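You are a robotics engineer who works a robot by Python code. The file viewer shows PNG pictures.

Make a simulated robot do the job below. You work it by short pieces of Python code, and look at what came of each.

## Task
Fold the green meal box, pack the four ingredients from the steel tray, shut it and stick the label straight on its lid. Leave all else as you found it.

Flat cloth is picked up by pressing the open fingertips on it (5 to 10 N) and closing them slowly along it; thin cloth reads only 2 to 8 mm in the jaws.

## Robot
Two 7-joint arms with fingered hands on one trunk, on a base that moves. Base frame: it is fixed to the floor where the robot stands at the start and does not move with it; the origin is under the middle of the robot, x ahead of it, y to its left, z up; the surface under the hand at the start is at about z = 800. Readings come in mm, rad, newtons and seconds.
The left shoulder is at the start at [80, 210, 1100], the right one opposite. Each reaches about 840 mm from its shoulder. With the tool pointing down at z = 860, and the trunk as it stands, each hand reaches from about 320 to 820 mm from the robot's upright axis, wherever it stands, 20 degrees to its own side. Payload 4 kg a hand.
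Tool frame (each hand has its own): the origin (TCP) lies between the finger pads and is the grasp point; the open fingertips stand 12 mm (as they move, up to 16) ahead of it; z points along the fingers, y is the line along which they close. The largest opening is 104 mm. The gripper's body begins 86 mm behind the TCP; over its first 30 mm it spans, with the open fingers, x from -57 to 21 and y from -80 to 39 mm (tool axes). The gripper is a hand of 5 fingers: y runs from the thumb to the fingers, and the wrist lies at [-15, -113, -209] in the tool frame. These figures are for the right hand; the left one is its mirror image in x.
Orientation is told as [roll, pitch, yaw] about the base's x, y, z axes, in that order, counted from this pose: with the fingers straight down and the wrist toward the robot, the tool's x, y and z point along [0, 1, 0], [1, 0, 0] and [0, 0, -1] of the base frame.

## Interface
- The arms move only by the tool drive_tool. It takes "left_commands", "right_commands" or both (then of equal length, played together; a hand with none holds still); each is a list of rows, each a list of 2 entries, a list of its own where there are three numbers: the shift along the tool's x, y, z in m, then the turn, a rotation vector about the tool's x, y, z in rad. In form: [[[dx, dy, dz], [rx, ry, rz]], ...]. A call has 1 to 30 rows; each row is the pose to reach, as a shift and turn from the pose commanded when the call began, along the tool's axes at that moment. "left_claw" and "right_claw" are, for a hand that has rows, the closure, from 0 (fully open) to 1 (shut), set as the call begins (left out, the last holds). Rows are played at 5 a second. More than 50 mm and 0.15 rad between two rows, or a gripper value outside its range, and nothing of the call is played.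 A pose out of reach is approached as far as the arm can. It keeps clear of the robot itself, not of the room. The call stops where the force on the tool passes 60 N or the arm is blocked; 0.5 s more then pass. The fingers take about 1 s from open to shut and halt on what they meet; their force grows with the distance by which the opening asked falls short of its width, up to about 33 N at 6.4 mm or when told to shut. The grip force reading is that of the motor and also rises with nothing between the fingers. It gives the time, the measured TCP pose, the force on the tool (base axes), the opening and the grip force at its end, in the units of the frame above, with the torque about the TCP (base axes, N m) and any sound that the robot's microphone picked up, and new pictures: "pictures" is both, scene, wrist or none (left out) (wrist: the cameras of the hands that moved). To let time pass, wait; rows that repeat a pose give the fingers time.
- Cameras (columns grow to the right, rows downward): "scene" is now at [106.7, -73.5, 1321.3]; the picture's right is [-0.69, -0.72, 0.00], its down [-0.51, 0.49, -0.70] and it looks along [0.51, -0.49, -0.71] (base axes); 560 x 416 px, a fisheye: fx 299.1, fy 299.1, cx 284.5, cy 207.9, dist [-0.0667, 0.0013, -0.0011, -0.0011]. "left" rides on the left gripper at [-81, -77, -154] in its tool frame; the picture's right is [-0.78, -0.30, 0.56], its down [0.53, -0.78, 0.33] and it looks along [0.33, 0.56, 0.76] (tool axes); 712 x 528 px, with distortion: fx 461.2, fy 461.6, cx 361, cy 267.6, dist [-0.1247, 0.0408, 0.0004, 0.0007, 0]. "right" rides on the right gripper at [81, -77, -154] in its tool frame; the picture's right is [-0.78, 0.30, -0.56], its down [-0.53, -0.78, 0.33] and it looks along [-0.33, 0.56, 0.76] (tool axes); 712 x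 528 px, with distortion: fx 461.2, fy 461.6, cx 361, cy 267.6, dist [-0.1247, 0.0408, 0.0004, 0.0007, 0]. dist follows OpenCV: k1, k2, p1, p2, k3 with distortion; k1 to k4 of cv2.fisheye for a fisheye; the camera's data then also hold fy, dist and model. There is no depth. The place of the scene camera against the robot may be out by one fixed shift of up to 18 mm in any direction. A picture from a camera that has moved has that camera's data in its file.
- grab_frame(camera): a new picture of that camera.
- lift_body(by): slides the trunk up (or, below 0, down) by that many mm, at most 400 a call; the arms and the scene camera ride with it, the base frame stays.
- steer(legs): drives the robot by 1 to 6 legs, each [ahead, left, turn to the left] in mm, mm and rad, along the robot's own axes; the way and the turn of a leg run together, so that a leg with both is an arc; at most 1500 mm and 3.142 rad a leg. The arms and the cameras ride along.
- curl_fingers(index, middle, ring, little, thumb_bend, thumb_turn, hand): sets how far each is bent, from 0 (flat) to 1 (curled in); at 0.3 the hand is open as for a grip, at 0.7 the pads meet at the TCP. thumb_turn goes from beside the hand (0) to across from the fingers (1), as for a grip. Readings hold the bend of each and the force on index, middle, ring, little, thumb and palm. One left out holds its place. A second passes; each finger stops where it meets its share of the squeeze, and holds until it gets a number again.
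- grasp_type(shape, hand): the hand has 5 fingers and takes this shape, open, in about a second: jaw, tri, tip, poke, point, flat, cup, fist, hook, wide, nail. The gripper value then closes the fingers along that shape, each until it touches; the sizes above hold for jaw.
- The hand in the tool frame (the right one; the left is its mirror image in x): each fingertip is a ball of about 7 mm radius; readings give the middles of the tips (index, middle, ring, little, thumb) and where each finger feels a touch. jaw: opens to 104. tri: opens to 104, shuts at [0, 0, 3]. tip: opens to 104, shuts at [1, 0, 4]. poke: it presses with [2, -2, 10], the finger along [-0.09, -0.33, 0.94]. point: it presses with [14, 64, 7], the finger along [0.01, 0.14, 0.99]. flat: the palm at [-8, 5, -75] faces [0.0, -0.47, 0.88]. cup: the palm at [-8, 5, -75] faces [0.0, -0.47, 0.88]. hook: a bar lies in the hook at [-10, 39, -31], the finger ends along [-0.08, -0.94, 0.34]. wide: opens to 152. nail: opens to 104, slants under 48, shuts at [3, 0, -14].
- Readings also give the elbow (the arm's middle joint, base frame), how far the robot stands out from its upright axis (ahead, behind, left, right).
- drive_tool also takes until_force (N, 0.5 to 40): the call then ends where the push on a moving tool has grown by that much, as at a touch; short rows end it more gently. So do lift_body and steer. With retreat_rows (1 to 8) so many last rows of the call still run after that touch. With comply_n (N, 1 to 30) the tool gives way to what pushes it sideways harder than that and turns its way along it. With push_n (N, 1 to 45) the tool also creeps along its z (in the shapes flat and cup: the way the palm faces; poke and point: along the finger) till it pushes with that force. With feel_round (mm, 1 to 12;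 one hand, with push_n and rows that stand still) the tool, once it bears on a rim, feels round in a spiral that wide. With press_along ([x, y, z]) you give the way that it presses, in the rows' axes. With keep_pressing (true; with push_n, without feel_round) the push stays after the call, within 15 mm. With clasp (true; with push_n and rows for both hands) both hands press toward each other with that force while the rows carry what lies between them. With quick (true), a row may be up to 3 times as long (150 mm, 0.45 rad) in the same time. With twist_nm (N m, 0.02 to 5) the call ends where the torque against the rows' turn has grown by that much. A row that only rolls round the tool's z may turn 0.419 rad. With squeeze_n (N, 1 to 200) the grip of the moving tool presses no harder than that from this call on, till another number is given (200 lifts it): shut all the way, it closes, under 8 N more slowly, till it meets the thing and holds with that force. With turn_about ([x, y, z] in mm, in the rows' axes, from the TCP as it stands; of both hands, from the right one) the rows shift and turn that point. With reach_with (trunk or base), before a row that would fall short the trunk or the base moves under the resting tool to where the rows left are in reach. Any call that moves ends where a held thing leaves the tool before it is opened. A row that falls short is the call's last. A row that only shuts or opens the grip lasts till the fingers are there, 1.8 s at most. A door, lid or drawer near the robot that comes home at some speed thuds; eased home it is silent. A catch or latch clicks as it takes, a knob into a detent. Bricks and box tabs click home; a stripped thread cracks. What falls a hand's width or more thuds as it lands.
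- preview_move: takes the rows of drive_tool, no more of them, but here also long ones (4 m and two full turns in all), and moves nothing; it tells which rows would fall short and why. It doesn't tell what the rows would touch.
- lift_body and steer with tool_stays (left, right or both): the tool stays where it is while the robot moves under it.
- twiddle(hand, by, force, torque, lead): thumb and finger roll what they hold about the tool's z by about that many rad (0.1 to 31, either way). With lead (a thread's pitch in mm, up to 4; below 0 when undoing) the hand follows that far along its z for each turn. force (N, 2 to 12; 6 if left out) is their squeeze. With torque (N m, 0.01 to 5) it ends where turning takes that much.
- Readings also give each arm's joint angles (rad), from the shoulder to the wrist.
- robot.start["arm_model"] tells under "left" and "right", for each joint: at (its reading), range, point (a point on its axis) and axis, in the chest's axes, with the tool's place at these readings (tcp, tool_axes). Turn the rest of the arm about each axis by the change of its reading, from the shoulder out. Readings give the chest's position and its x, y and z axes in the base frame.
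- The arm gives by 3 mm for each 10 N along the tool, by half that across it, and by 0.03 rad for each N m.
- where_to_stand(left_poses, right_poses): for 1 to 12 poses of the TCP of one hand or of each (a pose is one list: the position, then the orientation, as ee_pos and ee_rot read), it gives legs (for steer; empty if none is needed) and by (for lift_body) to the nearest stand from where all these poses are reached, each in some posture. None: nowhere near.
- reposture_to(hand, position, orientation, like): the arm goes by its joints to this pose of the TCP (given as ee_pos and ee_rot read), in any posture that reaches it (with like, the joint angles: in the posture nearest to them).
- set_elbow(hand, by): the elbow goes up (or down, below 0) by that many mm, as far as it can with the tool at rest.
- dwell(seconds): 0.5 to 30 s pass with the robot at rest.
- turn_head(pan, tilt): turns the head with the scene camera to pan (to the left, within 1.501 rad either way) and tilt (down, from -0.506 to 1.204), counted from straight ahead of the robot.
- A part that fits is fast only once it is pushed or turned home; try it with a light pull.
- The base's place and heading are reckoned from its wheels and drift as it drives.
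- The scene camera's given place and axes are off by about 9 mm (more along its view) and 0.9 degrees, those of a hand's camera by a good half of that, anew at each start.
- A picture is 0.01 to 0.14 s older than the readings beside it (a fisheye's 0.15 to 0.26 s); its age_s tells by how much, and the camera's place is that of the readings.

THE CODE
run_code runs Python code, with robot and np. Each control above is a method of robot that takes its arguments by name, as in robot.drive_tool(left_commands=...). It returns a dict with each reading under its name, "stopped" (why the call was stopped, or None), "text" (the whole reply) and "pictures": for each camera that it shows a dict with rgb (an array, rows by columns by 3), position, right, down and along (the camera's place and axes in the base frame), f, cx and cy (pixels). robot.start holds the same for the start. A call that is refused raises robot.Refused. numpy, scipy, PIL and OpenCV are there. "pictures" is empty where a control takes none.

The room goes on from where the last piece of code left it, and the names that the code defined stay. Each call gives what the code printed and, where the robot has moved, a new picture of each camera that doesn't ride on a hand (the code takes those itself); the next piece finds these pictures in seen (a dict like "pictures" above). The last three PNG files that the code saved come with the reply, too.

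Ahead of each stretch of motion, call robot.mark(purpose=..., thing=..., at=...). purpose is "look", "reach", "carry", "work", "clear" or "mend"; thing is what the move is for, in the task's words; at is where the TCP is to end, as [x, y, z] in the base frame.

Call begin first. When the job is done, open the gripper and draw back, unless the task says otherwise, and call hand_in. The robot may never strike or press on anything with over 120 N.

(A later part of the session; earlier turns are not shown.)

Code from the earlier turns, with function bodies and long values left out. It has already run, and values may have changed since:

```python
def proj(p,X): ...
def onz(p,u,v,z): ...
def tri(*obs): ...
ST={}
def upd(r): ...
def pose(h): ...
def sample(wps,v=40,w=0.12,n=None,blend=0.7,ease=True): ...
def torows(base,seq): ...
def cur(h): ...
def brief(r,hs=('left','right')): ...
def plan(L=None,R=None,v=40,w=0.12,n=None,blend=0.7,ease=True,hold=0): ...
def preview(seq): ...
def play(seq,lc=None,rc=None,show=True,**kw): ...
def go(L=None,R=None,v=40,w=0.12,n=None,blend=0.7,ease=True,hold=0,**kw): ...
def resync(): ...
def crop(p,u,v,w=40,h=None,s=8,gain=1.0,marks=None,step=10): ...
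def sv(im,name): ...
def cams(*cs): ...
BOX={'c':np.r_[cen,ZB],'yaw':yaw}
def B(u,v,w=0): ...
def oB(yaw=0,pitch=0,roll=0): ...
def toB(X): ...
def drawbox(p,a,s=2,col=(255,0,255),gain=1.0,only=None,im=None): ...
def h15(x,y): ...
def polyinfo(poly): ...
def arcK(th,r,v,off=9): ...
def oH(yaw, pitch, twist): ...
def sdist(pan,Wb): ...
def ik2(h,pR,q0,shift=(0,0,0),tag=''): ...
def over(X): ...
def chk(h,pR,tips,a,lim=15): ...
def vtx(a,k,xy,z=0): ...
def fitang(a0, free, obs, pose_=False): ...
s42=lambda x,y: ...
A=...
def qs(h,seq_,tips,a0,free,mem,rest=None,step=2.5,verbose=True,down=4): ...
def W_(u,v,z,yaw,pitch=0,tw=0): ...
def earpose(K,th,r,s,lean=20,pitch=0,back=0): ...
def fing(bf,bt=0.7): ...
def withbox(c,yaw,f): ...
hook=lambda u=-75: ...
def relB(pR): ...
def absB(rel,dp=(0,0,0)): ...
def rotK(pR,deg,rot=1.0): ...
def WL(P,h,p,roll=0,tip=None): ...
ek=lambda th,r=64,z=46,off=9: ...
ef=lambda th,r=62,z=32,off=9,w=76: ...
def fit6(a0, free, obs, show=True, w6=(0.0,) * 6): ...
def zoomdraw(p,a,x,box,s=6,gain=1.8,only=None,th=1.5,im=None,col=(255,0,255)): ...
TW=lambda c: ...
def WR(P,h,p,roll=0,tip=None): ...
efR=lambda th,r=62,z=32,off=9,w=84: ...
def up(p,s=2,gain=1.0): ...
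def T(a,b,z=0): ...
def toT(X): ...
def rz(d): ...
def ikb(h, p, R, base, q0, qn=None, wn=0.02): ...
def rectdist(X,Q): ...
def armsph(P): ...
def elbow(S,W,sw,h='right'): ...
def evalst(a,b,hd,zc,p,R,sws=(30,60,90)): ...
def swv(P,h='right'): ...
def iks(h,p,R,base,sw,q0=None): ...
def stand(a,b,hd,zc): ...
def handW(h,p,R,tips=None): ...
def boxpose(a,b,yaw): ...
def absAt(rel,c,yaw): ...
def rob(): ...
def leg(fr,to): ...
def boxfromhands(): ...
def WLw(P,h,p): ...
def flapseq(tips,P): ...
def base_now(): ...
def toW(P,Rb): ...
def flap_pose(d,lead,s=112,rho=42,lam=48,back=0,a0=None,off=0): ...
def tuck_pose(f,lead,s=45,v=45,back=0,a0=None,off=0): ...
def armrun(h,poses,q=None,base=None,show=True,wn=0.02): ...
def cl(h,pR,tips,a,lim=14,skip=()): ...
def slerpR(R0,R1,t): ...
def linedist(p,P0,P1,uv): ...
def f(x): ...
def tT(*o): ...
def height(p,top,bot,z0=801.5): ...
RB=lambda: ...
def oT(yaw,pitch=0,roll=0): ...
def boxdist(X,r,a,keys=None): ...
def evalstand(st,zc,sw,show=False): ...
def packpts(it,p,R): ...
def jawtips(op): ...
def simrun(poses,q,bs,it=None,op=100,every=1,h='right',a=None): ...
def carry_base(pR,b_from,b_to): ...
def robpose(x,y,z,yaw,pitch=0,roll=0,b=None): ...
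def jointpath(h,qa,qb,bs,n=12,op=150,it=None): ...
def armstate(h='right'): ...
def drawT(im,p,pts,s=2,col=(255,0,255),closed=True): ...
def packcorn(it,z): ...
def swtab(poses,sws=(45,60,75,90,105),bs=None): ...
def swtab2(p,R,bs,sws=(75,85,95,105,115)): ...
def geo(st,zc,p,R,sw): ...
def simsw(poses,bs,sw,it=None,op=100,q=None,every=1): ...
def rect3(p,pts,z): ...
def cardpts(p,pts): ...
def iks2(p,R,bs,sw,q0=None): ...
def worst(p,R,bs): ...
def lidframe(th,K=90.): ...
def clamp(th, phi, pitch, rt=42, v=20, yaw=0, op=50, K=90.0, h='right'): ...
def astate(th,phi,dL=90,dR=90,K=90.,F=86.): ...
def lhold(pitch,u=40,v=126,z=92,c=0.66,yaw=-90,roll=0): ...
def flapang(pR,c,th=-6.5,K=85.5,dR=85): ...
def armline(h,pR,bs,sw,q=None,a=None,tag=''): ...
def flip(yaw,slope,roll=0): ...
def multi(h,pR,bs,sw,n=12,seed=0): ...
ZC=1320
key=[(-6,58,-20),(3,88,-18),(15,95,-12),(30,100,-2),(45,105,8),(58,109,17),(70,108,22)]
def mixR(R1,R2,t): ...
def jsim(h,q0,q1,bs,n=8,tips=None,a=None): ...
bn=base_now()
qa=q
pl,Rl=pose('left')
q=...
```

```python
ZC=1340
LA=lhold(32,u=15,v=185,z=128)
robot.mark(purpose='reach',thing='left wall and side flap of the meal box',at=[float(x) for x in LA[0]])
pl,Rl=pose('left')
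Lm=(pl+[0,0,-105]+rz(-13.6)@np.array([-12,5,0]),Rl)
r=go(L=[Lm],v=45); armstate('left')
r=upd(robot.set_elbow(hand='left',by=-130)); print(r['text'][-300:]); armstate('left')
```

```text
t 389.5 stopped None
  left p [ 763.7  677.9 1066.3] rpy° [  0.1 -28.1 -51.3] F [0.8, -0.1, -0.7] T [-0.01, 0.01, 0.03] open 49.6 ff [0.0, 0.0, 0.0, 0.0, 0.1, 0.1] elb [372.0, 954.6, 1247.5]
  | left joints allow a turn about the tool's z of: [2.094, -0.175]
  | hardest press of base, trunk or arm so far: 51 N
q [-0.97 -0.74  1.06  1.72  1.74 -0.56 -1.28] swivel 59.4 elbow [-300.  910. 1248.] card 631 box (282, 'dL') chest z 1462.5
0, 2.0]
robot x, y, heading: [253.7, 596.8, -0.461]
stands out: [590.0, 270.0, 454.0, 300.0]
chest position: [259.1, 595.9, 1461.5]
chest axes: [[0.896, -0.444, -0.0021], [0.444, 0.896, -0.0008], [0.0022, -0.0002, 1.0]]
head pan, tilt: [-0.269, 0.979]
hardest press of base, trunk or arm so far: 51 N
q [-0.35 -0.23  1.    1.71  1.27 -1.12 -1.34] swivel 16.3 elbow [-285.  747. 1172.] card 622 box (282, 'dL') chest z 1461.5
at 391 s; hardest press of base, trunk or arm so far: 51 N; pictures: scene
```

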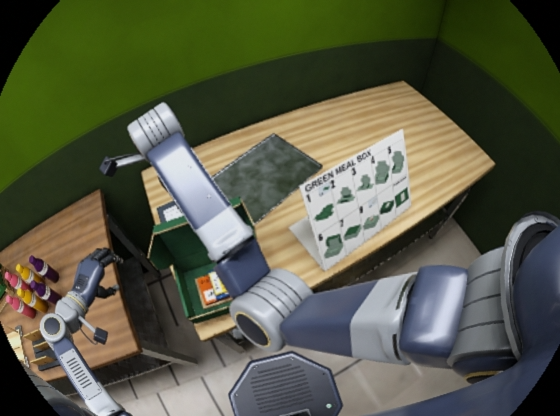

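```python
bn=base_now(); dz=bn[3]-ZC
LAh=(LA[0]+[0,0,dz],LA[1])
seq=plan(L=[LAh],v=40,w=0.12); o=armrun('left',seq['left']); 
print([boxdist(*handW('left',*p,TW(0.66)),A) for p in seq['left']])
pl,Rl=cur('left')
# variant: forward first, then turn
wp=[(pl+rz(-13.6)@np.array([60,0,0]),mixR(Rl,LAh[1],0.15)),LAh]
seq2=plan(L=wp,v=40,w=0.12); o=armrun('left',seq2['left'])
preview(seq)
```

```text
0 [-0.37 -0.19  1.06  1.69  1.26 -1.21 -1.37] 0.0 0.0 sw 14 elbow T [-267.  747. 1169.] wrist T [   4.  874. 1196.] card 617
1 [-0.31 -0.02  1.15  1.61  1.16 -1.47 -1.49] 0.0 0.0 sw 1 elbow T [-224.  715. 1162.] wrist T [  21.  887. 1192.] card 574
2 [-0.17  0.13  1.13  1.53  1.03 -1.68 -1.6 ] 0.0 0.0 sw -10 elbow T [-179.  694. 1163.] wrist T [  40.  899. 1187.] card 534
3 [-0.04  0.24  1.08  1.44  0.93 -1.83 -1.7 ] 0.0 0.0 sw -17 elbow T [-146.  690. 1168.] wrist T [  60.  909. 1183.] card 515
4 [ 0.06  0.33  1.02  1.35  0.84 -1.93 -1.78] 0.0 0.0 sw -21 elbow T [-120.  693. 1174.] wrist T [  81.  916. 1179.] card 506
5 [ 0.23  0.36  0.81  1.25  0.85 -1.98 -1.82] 0.0 0.0 sw -19 elbow T [-110.  709. 1176.] wrist T [ 104.  921. 1174.] card 516
6 [ 0.46  0.37  0.46  1.15  0.94 -1.98 -1.84] 0.0 0.0 sw -12 elbow T [-109.  737. 1176.] wrist T [ 127.  923. 1170.] card 539
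7 [ 0.64  0.42  0.16  1.04  1.03 -1.98 -1.87] 0.0 0.0 sw -5 elbow T [-104.  763. 1180.] wrist T [ 150.  923. 1166.] card 560
8 [ 0.74  0.49 -0.07  0.92  1.12 -1.98 -1.92] 0.0 0.0 sw 2 elbow T [ -95.  787. 1188.] wrist T [ 174.  920. 1162.] card 579
9 [ 0.78  0.53 -0.17  0.86  1.16 -1.98 -1.95] 0.0 0.0 sw 6 elbow T [ -88.  798. 1193.] wrist T [ 185.  917. 1160.] card 587
[(68, 'dL'), (63, 'dL'), (59, 'dL'), (55, 'dL'), (52, 'dL'), (50, 'dL'), (46, 'dL'), (42, 'dL'), (39, 'dL'), (36, 'dL')]
0 [-0.34 -0.07  1.09  1.65  1.16 -1.29 -1.38] 0.0 0.0 sw 5 elbow T [-237.  724. 1163.] wrist T [  22.  874. 1197.] card 588
1 [-0.11  0.21  1.04  1.5   0.96 -1.54 -1.52] 0.0 0.0 sw -14 elbow T [-158.  690. 1166.] wrist T [  67.  888. 1195.] card 520
2 [ 0.01  0.31  1.    1.4   0.89 -1.67 -1.61] 0.0 0.0 sw -19 elbow T [-126.  690. 1173.] wrist T [  88.  900. 1191.] card 506
3 [ 0.09  0.36  0.95  1.32  0.84 -1.79 -1.7 ] 0.0 0.0 sw -22 elbow T [-109.  694. 1177.] wrist T [ 100.  910. 1186.] card 503
4 [ 0.16  0.41  0.91  1.24  0.8  -1.88 -1.77] 0.0 0.0 sw -23 elbow T [ -94.  701. 1182.] wrist T [ 114.  917. 1181.] card 503
5 [ 0.22  0.46  0.86  1.16  0.75 -1.96 -1.85] 0.0 0.0 sw -25 elbow T [ -82.  708. 1186.] wrist T [ 129.  922. 1177.] card 504
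6 [ 0.4   0.45  0.57  1.08  0.85 -1.98 -1.87] 0.0 0.0 sw -17 elbow T [ -86.  732. 1184.] wrist T [ 145.  924. 1172.] card 527
7 [ 0.58  0.46  0.24  0.99  0.98 -1.98 -1.89] 0.0 0.0 sw -8 elbow T [ -91.  760. 1185.] wrist T [ 161.  923. 1167.] card 553
8 [ 0.73  0.51 -0.05  0.91  1.1  -1.98 -1.93] 0.0 0.0 sw 1 elbow T [ -90.  786. 1189.] wrist T [ 177.  920. 1162.] card 577
9 [ 0.78  0.53 -0.17  0.86  1.16 -1.98 -1.95] 0.0 0.0 sw 6 elbow T [ -88.  798. 1193.] wrist T [ 185.  917. 1160.] card 587
every row is in reach
left fingertips at the last pose, as now bent (base frame): [[747.0, 631.0, 1057.0], [763.0, 626.0, 1057.0], [780.0, 622.0, 1060.0], [796.0, 621.0, 1071.0], [772.0, 683.0, 1022.0]]
at 391 s; hardest press of base, trunk or arm so far: 51 N; pictures: scene
```

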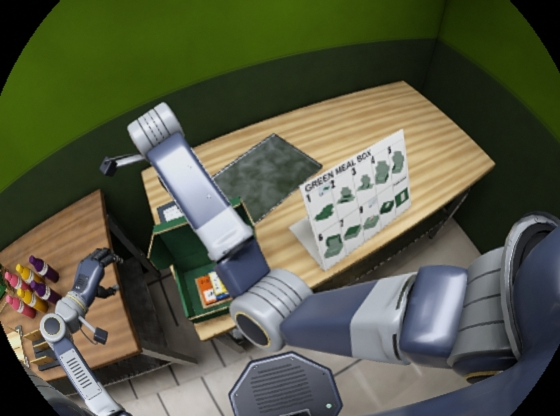

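```python
print([boxdist(*handW('left',LAh[0]-[0,0,z],LAh[1],TW(0.66)),A) for z in np.linspace(0,dz,7)])
r=play(seq); armstate('left')
```

```text
[(36, 'dL'), (25, 'dL'), (22, 'dL'), (22, 'dL'), (21, 'dL'), (21, 'dL'), (23, 'dL')]
t 394.1 stopped None
  left p [ 764.2  656.8 1041.7] rpy° [   0.   -32.  -109.7] F [-0.5, 0.3, -0.1] T [0.02, 0.0, -0.02] open 49.6 ff [0.1, 0.0, 0.0, 0.0, 0.0, 0.1] elb [554.0, 780.1, 1195.7]
  | left joints allow a turn about the tool's z of: [1.222, -3.316]
  | hardest press of base, trunk or arm so far: 51 N
q [ 0.7   0.54 -0.02  0.85  1.06 -2.01 -1.98] swivel 0.4 elbow [ -82.  783. 1196.] card 575 box (230, 'dL') chest z 1464.2
at 394 s; hardest press of base, trunk or arm so far: 51 N; pictures: scene
```

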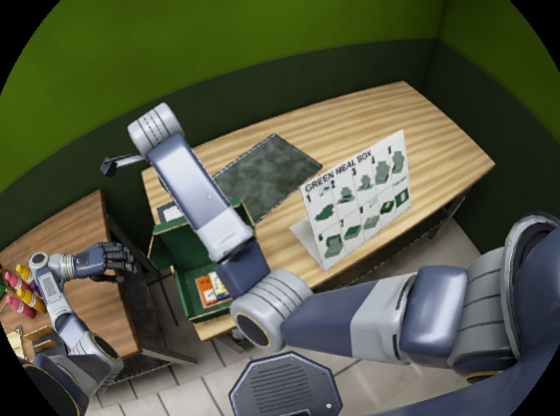

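```python
r=upd(robot.set_elbow(hand='left',by=32)); armstate('left')
bn=base_now()
r=upd(robot.lift_body(by=float(ZC-bn[3]),tool_stays='right')); resync(); brief(r); armstate('left'); armstate('right')
S,Rr,Ll=cams('scene','right','left')
sv(drawbox(S,A,2),'a.png'); sv(drawbox(Rr,A,1.5,gain=1.2),'b.png'); sv(drawbox(Ll,A,2,gain=1.4),'c.png')
```

```text
q [ 1.14  0.69 -1.04  0.85  1.74 -1.72 -1.93] swivel 41.9 elbow [-105.  876. 1227.] card 646 box (254, 'dL') chest z 1462.8
t 398.2 stopped None
  left p [764.  657.6 922. ] rpy° [   0.1  -31.9 -109.8] F [0.6, -0.5, 0.1] T [0.02, -0.01, 0.0] open 49.6 ff [0.1, 0.0, 0.1, 0.0, 0.0, 0.0] elb [549.7, 875.5, 1103.1]
  right p [ 752.7  445.6 1160.5] rpy° [ -0.2  15.  -20.3] F [-0.2, 0.5, -0.3] T [0.01, -0.01, 0.03] open 53.7 ff [0.1, 0.0, 0.0, 0.1, 0.0, 0.1] elb [474.1, 472.9, 1188.3]
  | hardest press of base, trunk or arm so far: 51 N
q [ 1.14  0.69 -1.05  0.85  1.75 -1.72 -1.93] swivel 42.1 elbow [-108.  875. 1103.] card 619 box (220, 'dL') chest z 1340.4
q [-0.84  1.11  0.36  1.22 -0.54 -1.88  0.23] swivel -18.5 elbow [ -87.  465. 1188.] card 317 box (185, 'tuck') chest z 1340.4
at 398 s; hardest press of base, trunk or arm so far: 51 N; pictures: scene, a.png, b.png, c.png
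```

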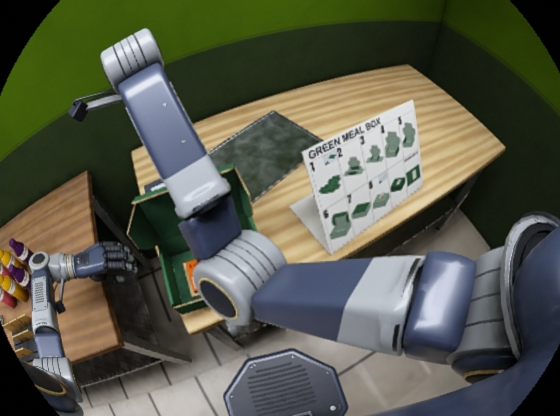

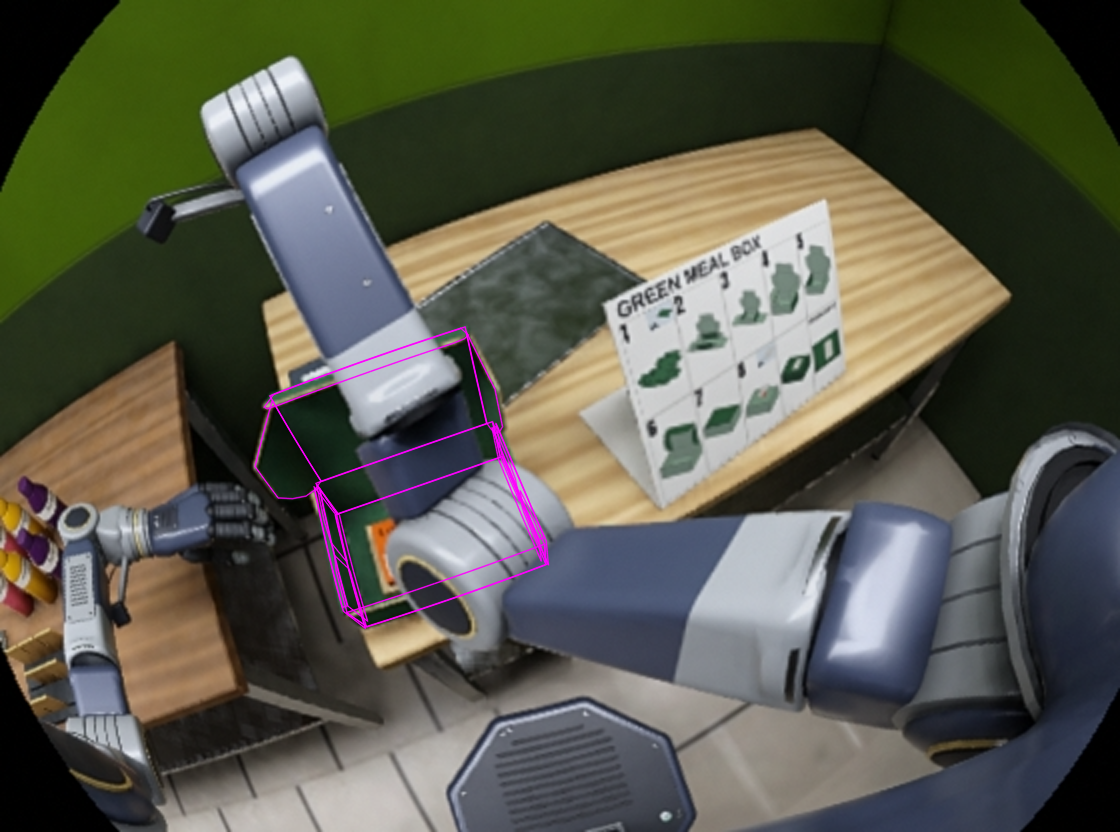

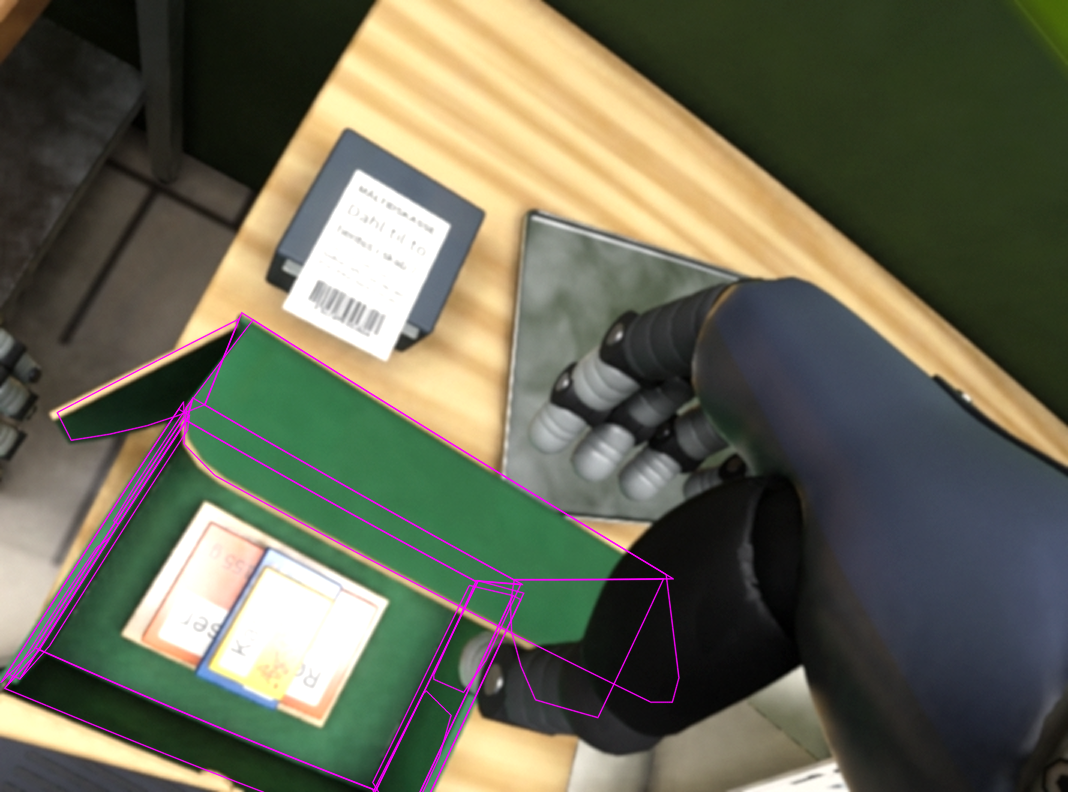

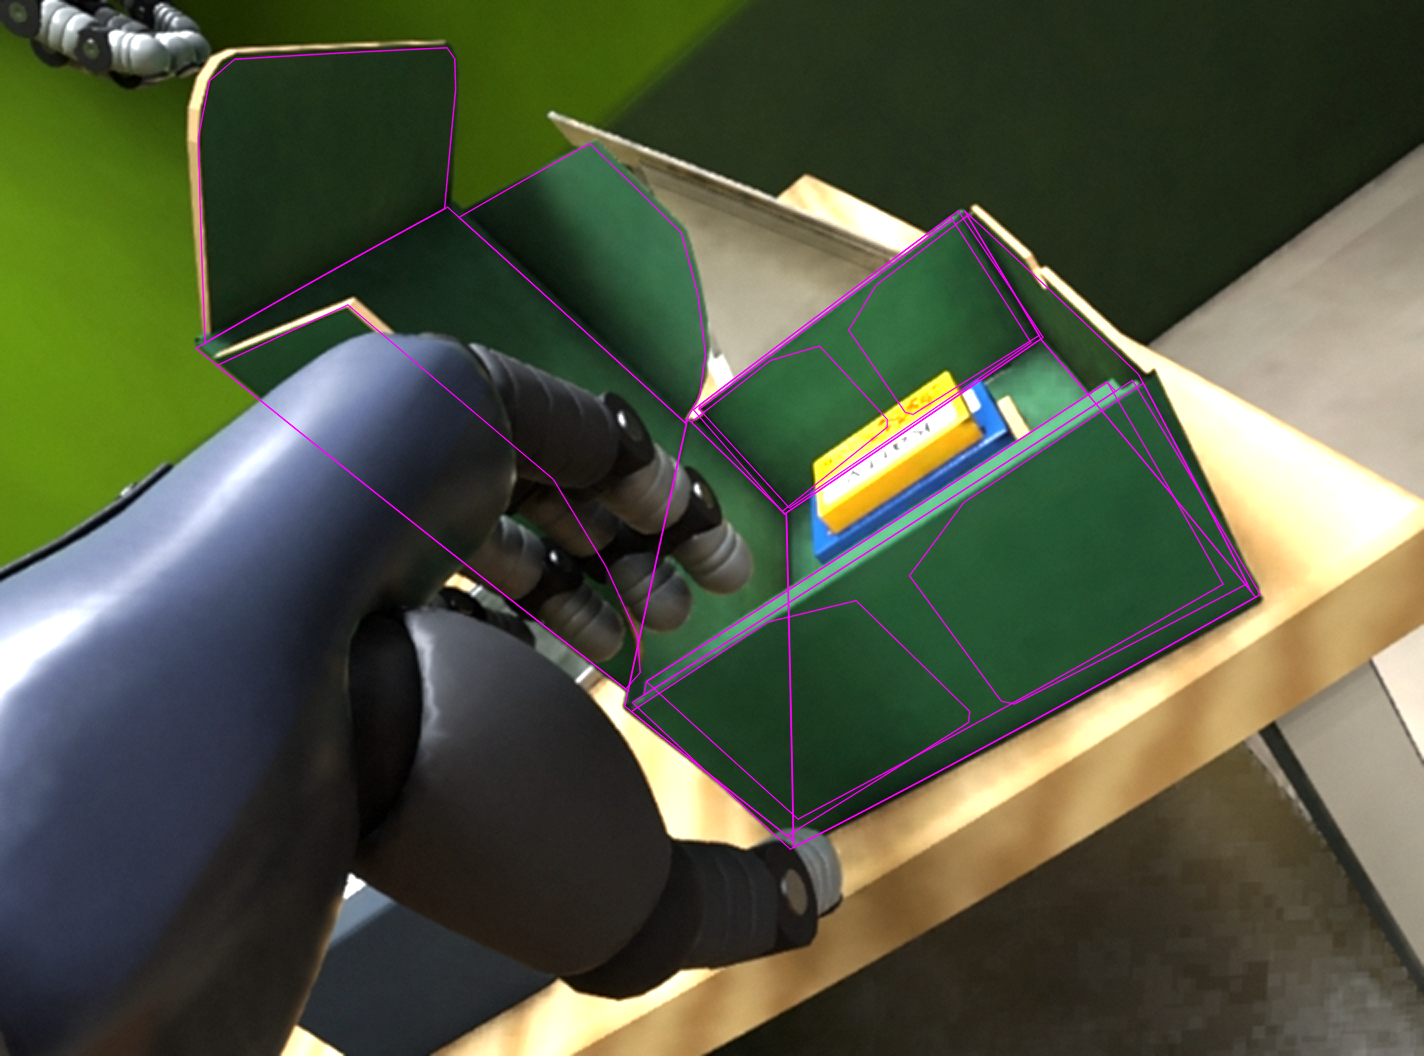

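```python
LJ,RJ=Ll,Rr
def mk(p,pts): return [proj(p,B(*x)) for x in pts]
pts=[(-88,129.5,-3),(88,129.5,-3),(-88,129.5,82.5),(88,129.5,82.5),(-83,119.5,84),(83,119.5,84),(-83,-119.5,84),(83,-119.5,84),(-88,-129.5,82.5)]
m=mk(LJ,pts); print(np.round(m,1))
def tile(ims): return np.hstack(ims)
sv(np.vstack([tile([crop(LJ,int(m[i][0]),int(m[i][1]),22,22,8,2.0,marks=m) for i in (0,1,2)]),tile([crop(LJ,int(m[i][0]),int(m[i][1]),22,22,8,2.0,marks=m) for i in (3,6,7)])]),'a.png')
m2=mk(RJ,pts); print(np.round(m2,1))
sv(crop(RJ,70,360,70,100,5,1.8,marks=m2,step=20),'b.png')
```

```text
[[631.7 299.8]
 [395.9 426.8]
 [566.7 190.6]
 [315.3 352.2]
 [550.9 187.5]
 [321.5 337.4]
 [475.1 108.3]
 [348.2 203.6]
 [478.3 104.7]]
[[ 20.8 431.9]
 [121.  276.8]
 [ -1.5 453.6]
 [120.3 266.7]
 [ 14.3 453.3]
 [127.3 277.1]
 [266.6 553.2]
 [340.9 396. ]
 [272.6 560.7]]
at 398 s; hardest press of base, trunk or arm so far: 51 N; pictures: a.png, b.png
```

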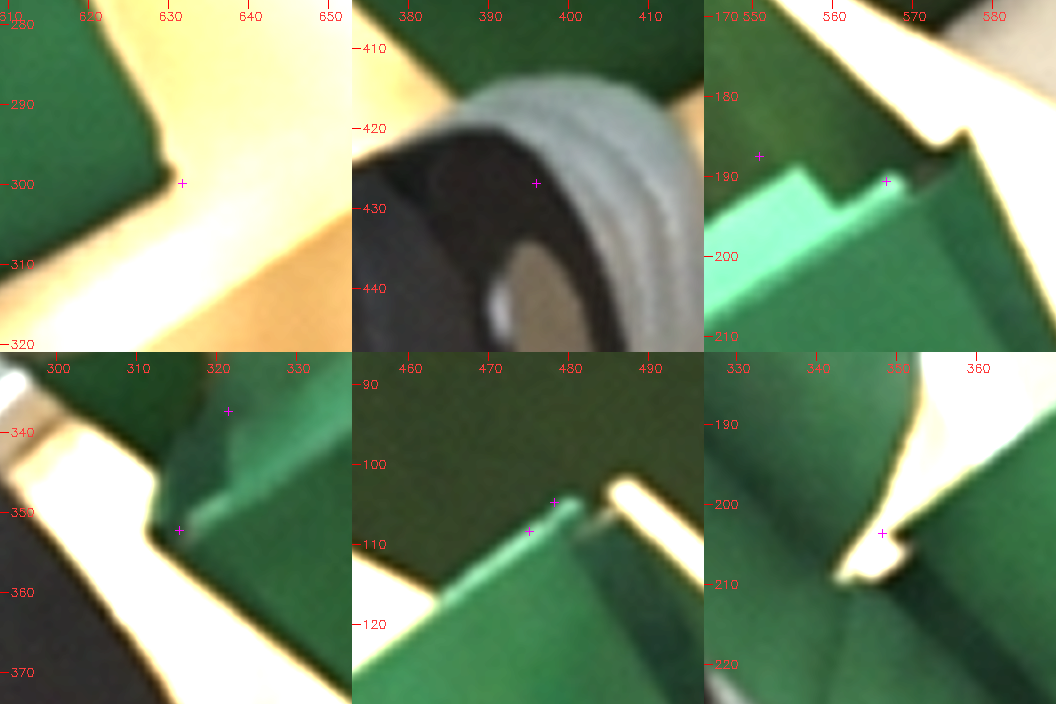

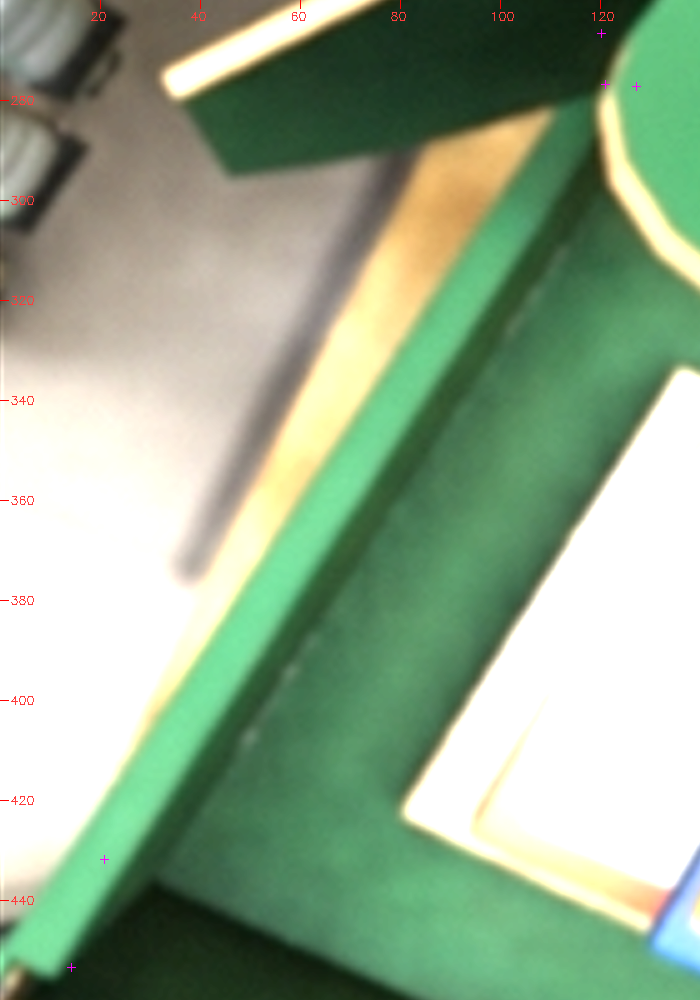

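```python
for nm,uv in (('outer',(110.5,282)),('outer',(72,340)),('outer',(28,407)),('inner',(117,291)),('inner',(84,340)),('inner',(45,400)),('innerF',(10.3,455.7))):
    print('R',nm,toB(onz(RJ,*uv,803+84.5)).round(1))
for nm,uv in (('innerF',(555.8,189)),('outerF',(569.3,191.5)),('outerK',(316.5,353.5)),('RinF',(480,109)),('RoutF',(480.5,104)),('RinK',(351.5,205.5))):
    print('L',nm,toB(onz(LJ,*uv,803+84.5)).round(1))
print('L bottom front',toB(onz(LJ,631,300,799.8)).round(1), toB(onz(LJ,609,312.3,799.8)).round(1), toB(onz(LJ,412.5,417,799.8)).round(1))
X,e=tri((RJ,10.3,455.7),(LJ,555.8,189)); print('tri',toB(X).round(1),e)
# left fingertips seen by the right camera
pl,Rl=pose('left'); tp=pl+np.array(ST['left_fingertips'])@Rl.T; print(np.round([proj(RJ,x) for x in tp],1), np.round(ST['left_fingertips'],1), np.round(toB(tp),1))
sv(crop(RJ,30,270,30,55,9,1.8,marks=[proj(RJ,x) for x in tp]),'a.png')
```

```text
R outer [ 72.1 129.   84.5]
R outer [ 14.5 129.2  84.5]
R outer [-47.4 129.7  84.5]
R inner [ 68.1 120.3  84.5]
R inner [ 19.  121.1  84.5]
R inner [-37.1 121.5  84.5]
R innerF [-85.6 121.1  84.5]
L innerF [-84.2 125.1  84.5]
L outerF [-88.2 135.6  84.5]
L outerK [ 84.1 135.5  84.5]
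L RinF [ -85.7 -103.7   84.5]
L RoutF [ -89.5 -118.4   84.5]
L RinK [  76.3 -102.    84.5]
L bottom front [-87.6 129.1  -3.2] [-73.2 129.   -3.2] [ 73.6 128.1  -3.2]
tri [-85.3 121.2  82.7] [0.7651913835919535, 0.7651913835921013]
[[-16.3 310. ]
 [ -0.8 289.4]
 [  9.6 266.6]
 [ 13.2 244.1]
 [-72.3 265.2]] [[ -6.5  33.3   4.4]
 [ 10.8  33.1   4.8]
 [ 28.2  32.7   0.3]
 [ 42.8  35.2 -11.8]
 [  0.3 -34.2   3.3]] [[  7.6 187.5 132.9]
 [ 24.9 187.4 132.4]
 [ 42.3 190.  136.1]
 [ 56.9 194.2 147.7]
 [ 14.6 245.3  98.1]]
at 398 s; hardest press of base, trunk or arm so far: 51 N; pictures: a.png
```

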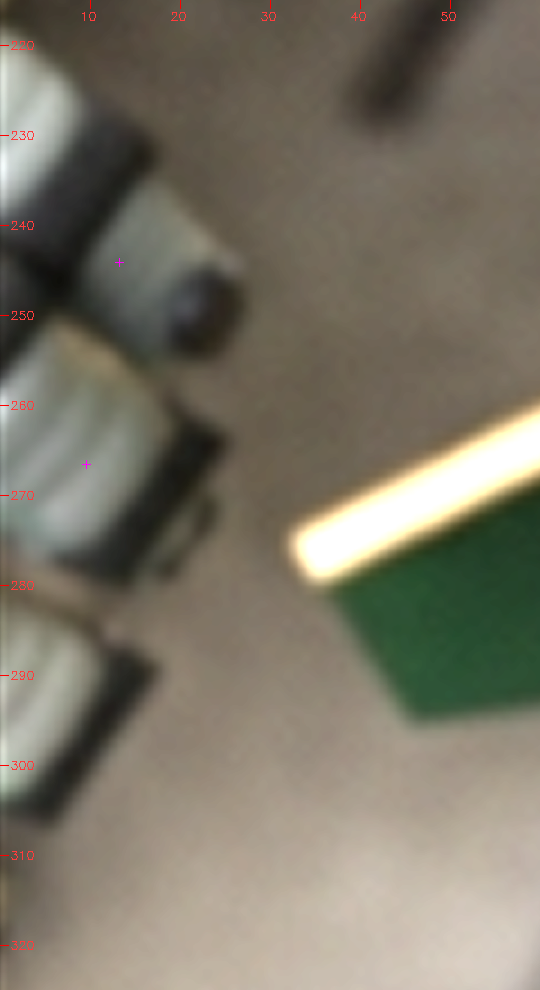

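```python
BOX['c']=B(-1.5,0.3,0)
cL=0.66
wp=[lhold(34,u=13,v=150,z=106),lhold(34,u=13,v=125.3,z=99)]
robot.mark(purpose='reach',thing='left wall and side flap of the meal box',at=[float(x) for x in lhold(34,u=13,v=125.3,z=91)[0]])
seq=plan(L=wp,v=14,hold=0); o=armrun('left',seq['left'][-1:]); 
r=play(seq)
Rr,Ll=cams('right','left')
pl,Rl=pose('left'); tp=pl+np.array(ST['left_fingertips'])@Rl.T; print(np.round(toB(tp),1))
a=dict(A,dL=80)
sv(drawbox(Ll,a,2,gain=1.4,only=('oL','dL','lid','tuck')),'c.png'); sv(crop(Rr,80,330,80,110,5,1.6,marks=[proj(Rr,x) for x in tp],step=20),'b.png')
```

```text
0 [ 1.07  0.59 -1.07  0.86  1.74 -1.61 -1.95] 0.0 0.0 sw 39 elbow T [-112.  854. 1085.] wrist T [ 176.  862. 1001.] card 590
t 400.0 stopped None
  left p [737.4 601.7 889.5] rpy° [   0.   -34.  -109.3] F [-0.9, 0.8, 0.7] T [-0.05, 0.0, 0.01] open 50.1 ff [0.1, 0.0, 0.8, 0.1, 0.1, 0.1] elb [533.2, 851.1, 1085.2]
  | left_touch: [-, -, [33.4, 52.5, -26.2], -, -]
  | left joints allow a turn about the tool's z of: [1.222, -2.443]
  | hardest press of base, trunk or arm so far: 51 N
[[  3.  126.1 101.5]
 [ 20.3 126.1 101. ]
 [ 36.9 129.1 105.1]
 [ 52.3 133.8 116. ]
 [  9.5 182.7  64.6]]
at 400 s; hardest press of base, trunk or arm so far: 51 N; pictures: scene, c.png, b.png
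```

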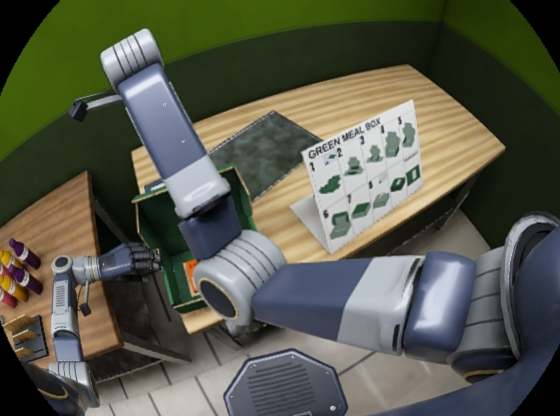

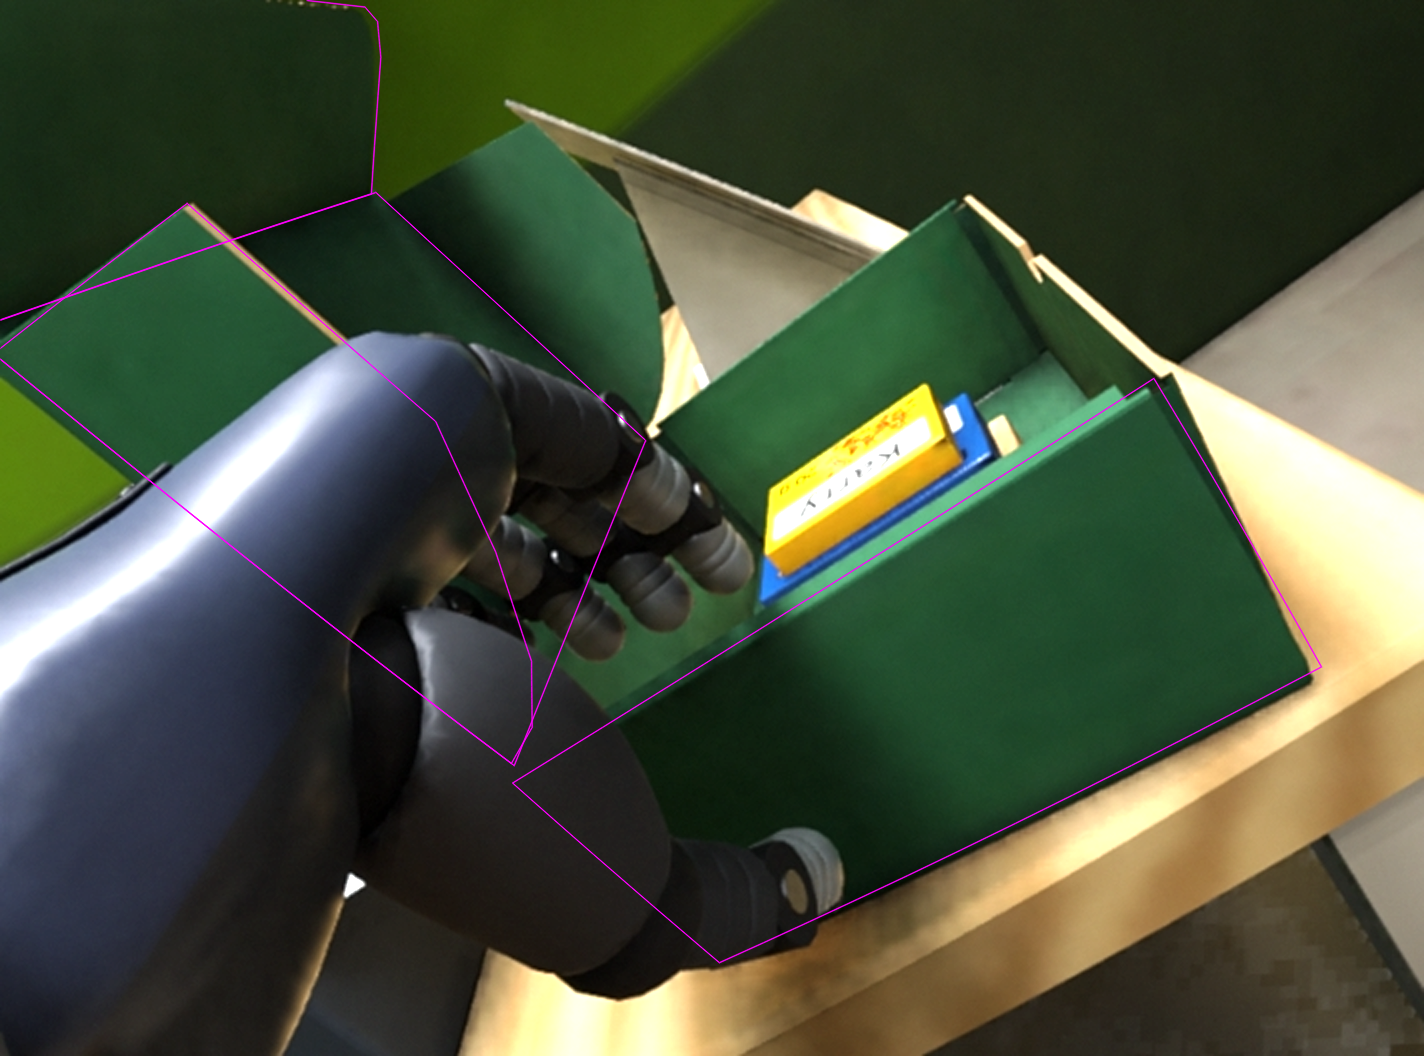

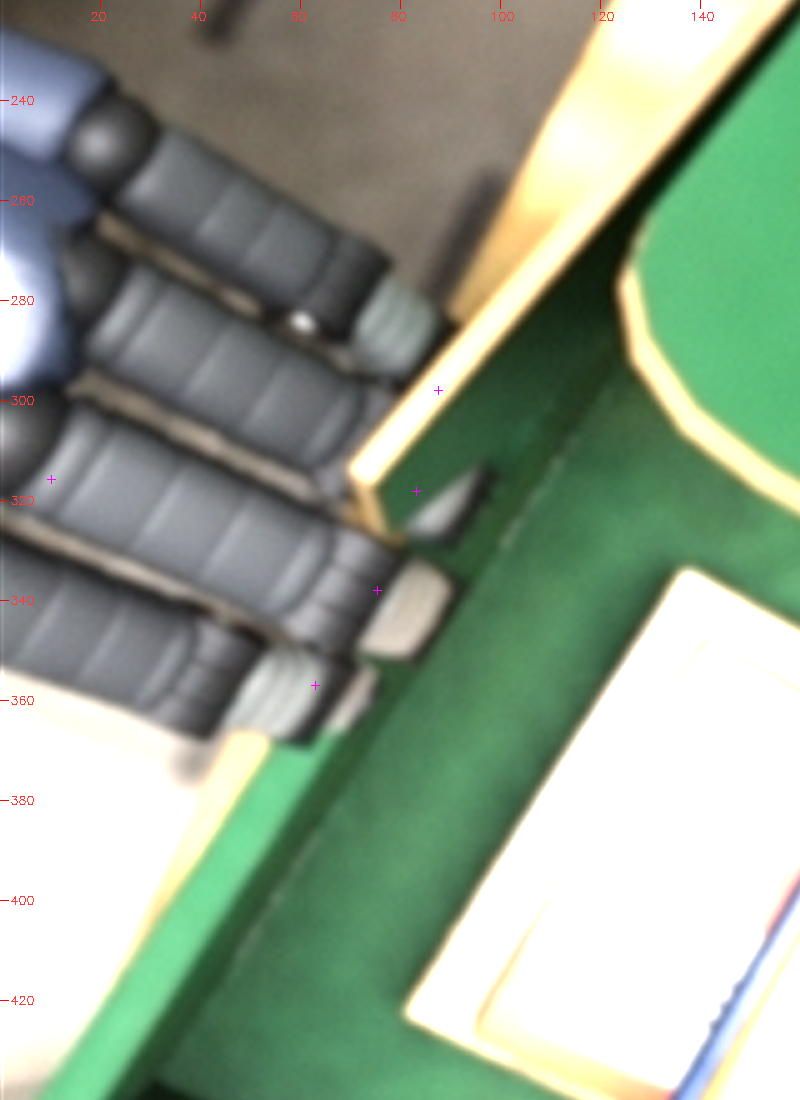

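```python
robot.mark(purpose='work',thing='left wall and side flap of the meal box',at=[float(x) for x in lhold(20,u=13,v=125.3,z=88)[0]])
r=go(L=[lhold(34,u=13,v=124.8,z=83)],v=4,ease=False,until_force=6)
def ltips(h='left'):
    pl,Rl=pose(h); return toB(pl+np.array(ST[h+'_fingertips'])@Rl.T)
print(ltips().round(1))
```

```text
! left off by [ 0.3 -1.4  4.9]
t 401.7 stopped stopped in row 5 (left hand): the force on the tool changed by as much as was asked; the commanded pose now lies on the row's line, as far along as the tool got
  left p [738.5 600.9 879.7] rpy° [   0.   -34.4 -109.3] F [0.4, 0.7, 2.8] T [-0.11, 0.03, 0.0] open 52.1 ff [0.0, 3.6, 1.2, 0.0, 0.0, 0.1] elb [541.1, 847.8, 1083.1]
  | left_touch: [-, [10.0, 32.3, 12.1], [33.5, 55.9, -39.1], -, -]
  | left joints allow a turn about the tool's z of: [1.222, -2.443]
  | hardest press of base, trunk or arm so far: 51 N
  | stopped in row 5 (left hand): the force on the tool changed by as much as was asked; the commanded pose now lies on the row's line, as far along as the tool got
[[  4.3 125.8  91.9]
 [ 22.3 125.8  93.3]
 [ 38.2 128.8  95.5]
 [ 53.6 133.6 106.3]
 [ 10.8 182.1  54.7]]
at 402 s; hardest press of base, trunk or arm so far: 51 N; pictures: scene
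```

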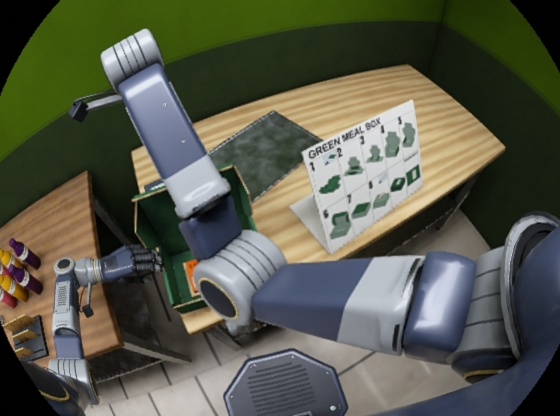

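```python
wp=[lhold(33,u=13,v=125.5,z=85.5),lhold(27,u=13,v=125.7,z=85),lhold(19,u=13,v=125.5,z=85)]
r=go(L=wp,v=6,w=0.05,hold=2)
print(ltips().round(1))
Rr,Ll=cams('right','left')
a=dict(A,dL=92)
sv(drawbox(Ll,a,2,gain=1.4,only=('oL','dL','lid','tuck')),'c.png'); sv(crop(Rr,110,310,100,110,5,1.6,step=20),'b.png')
```

```text
t 403.7 stopped None
  left p [737.9 602.5 886.2] rpy° [   0.3  -19.6 -109.4] F [0.1, 0.0, 7.3] T [-0.28, 0.02, -0.01] open 52.2 ff [0.0, 7.6, 1.3, 0.0, 0.0, 0.0] elb [523.7, 854.7, 1081.4]
  | left_mean force: [0.48, -0.85, 7.09]
  | left_touch: [-, [7.5, 31.8, 11.6], [33.0, 56.6, -38.6], -, -]
  | right_mean force: [-0.15, -0.11, -0.01]
  | left joints allow a turn about the tool's z of: [1.745, -2.618]
  | hardest press of base, trunk or arm so far: 51 N
[[  3.2 124.2  90.2]
 [ 21.4 123.9  89.8]
 [ 37.1 125.6  95.4]
 [ 52.4 128.1 106.4]
 [  9.8 188.2  68.6]]
at 404 s; hardest press of base, trunk or arm so far: 51 N; pictures: scene, c.png, b.png
```

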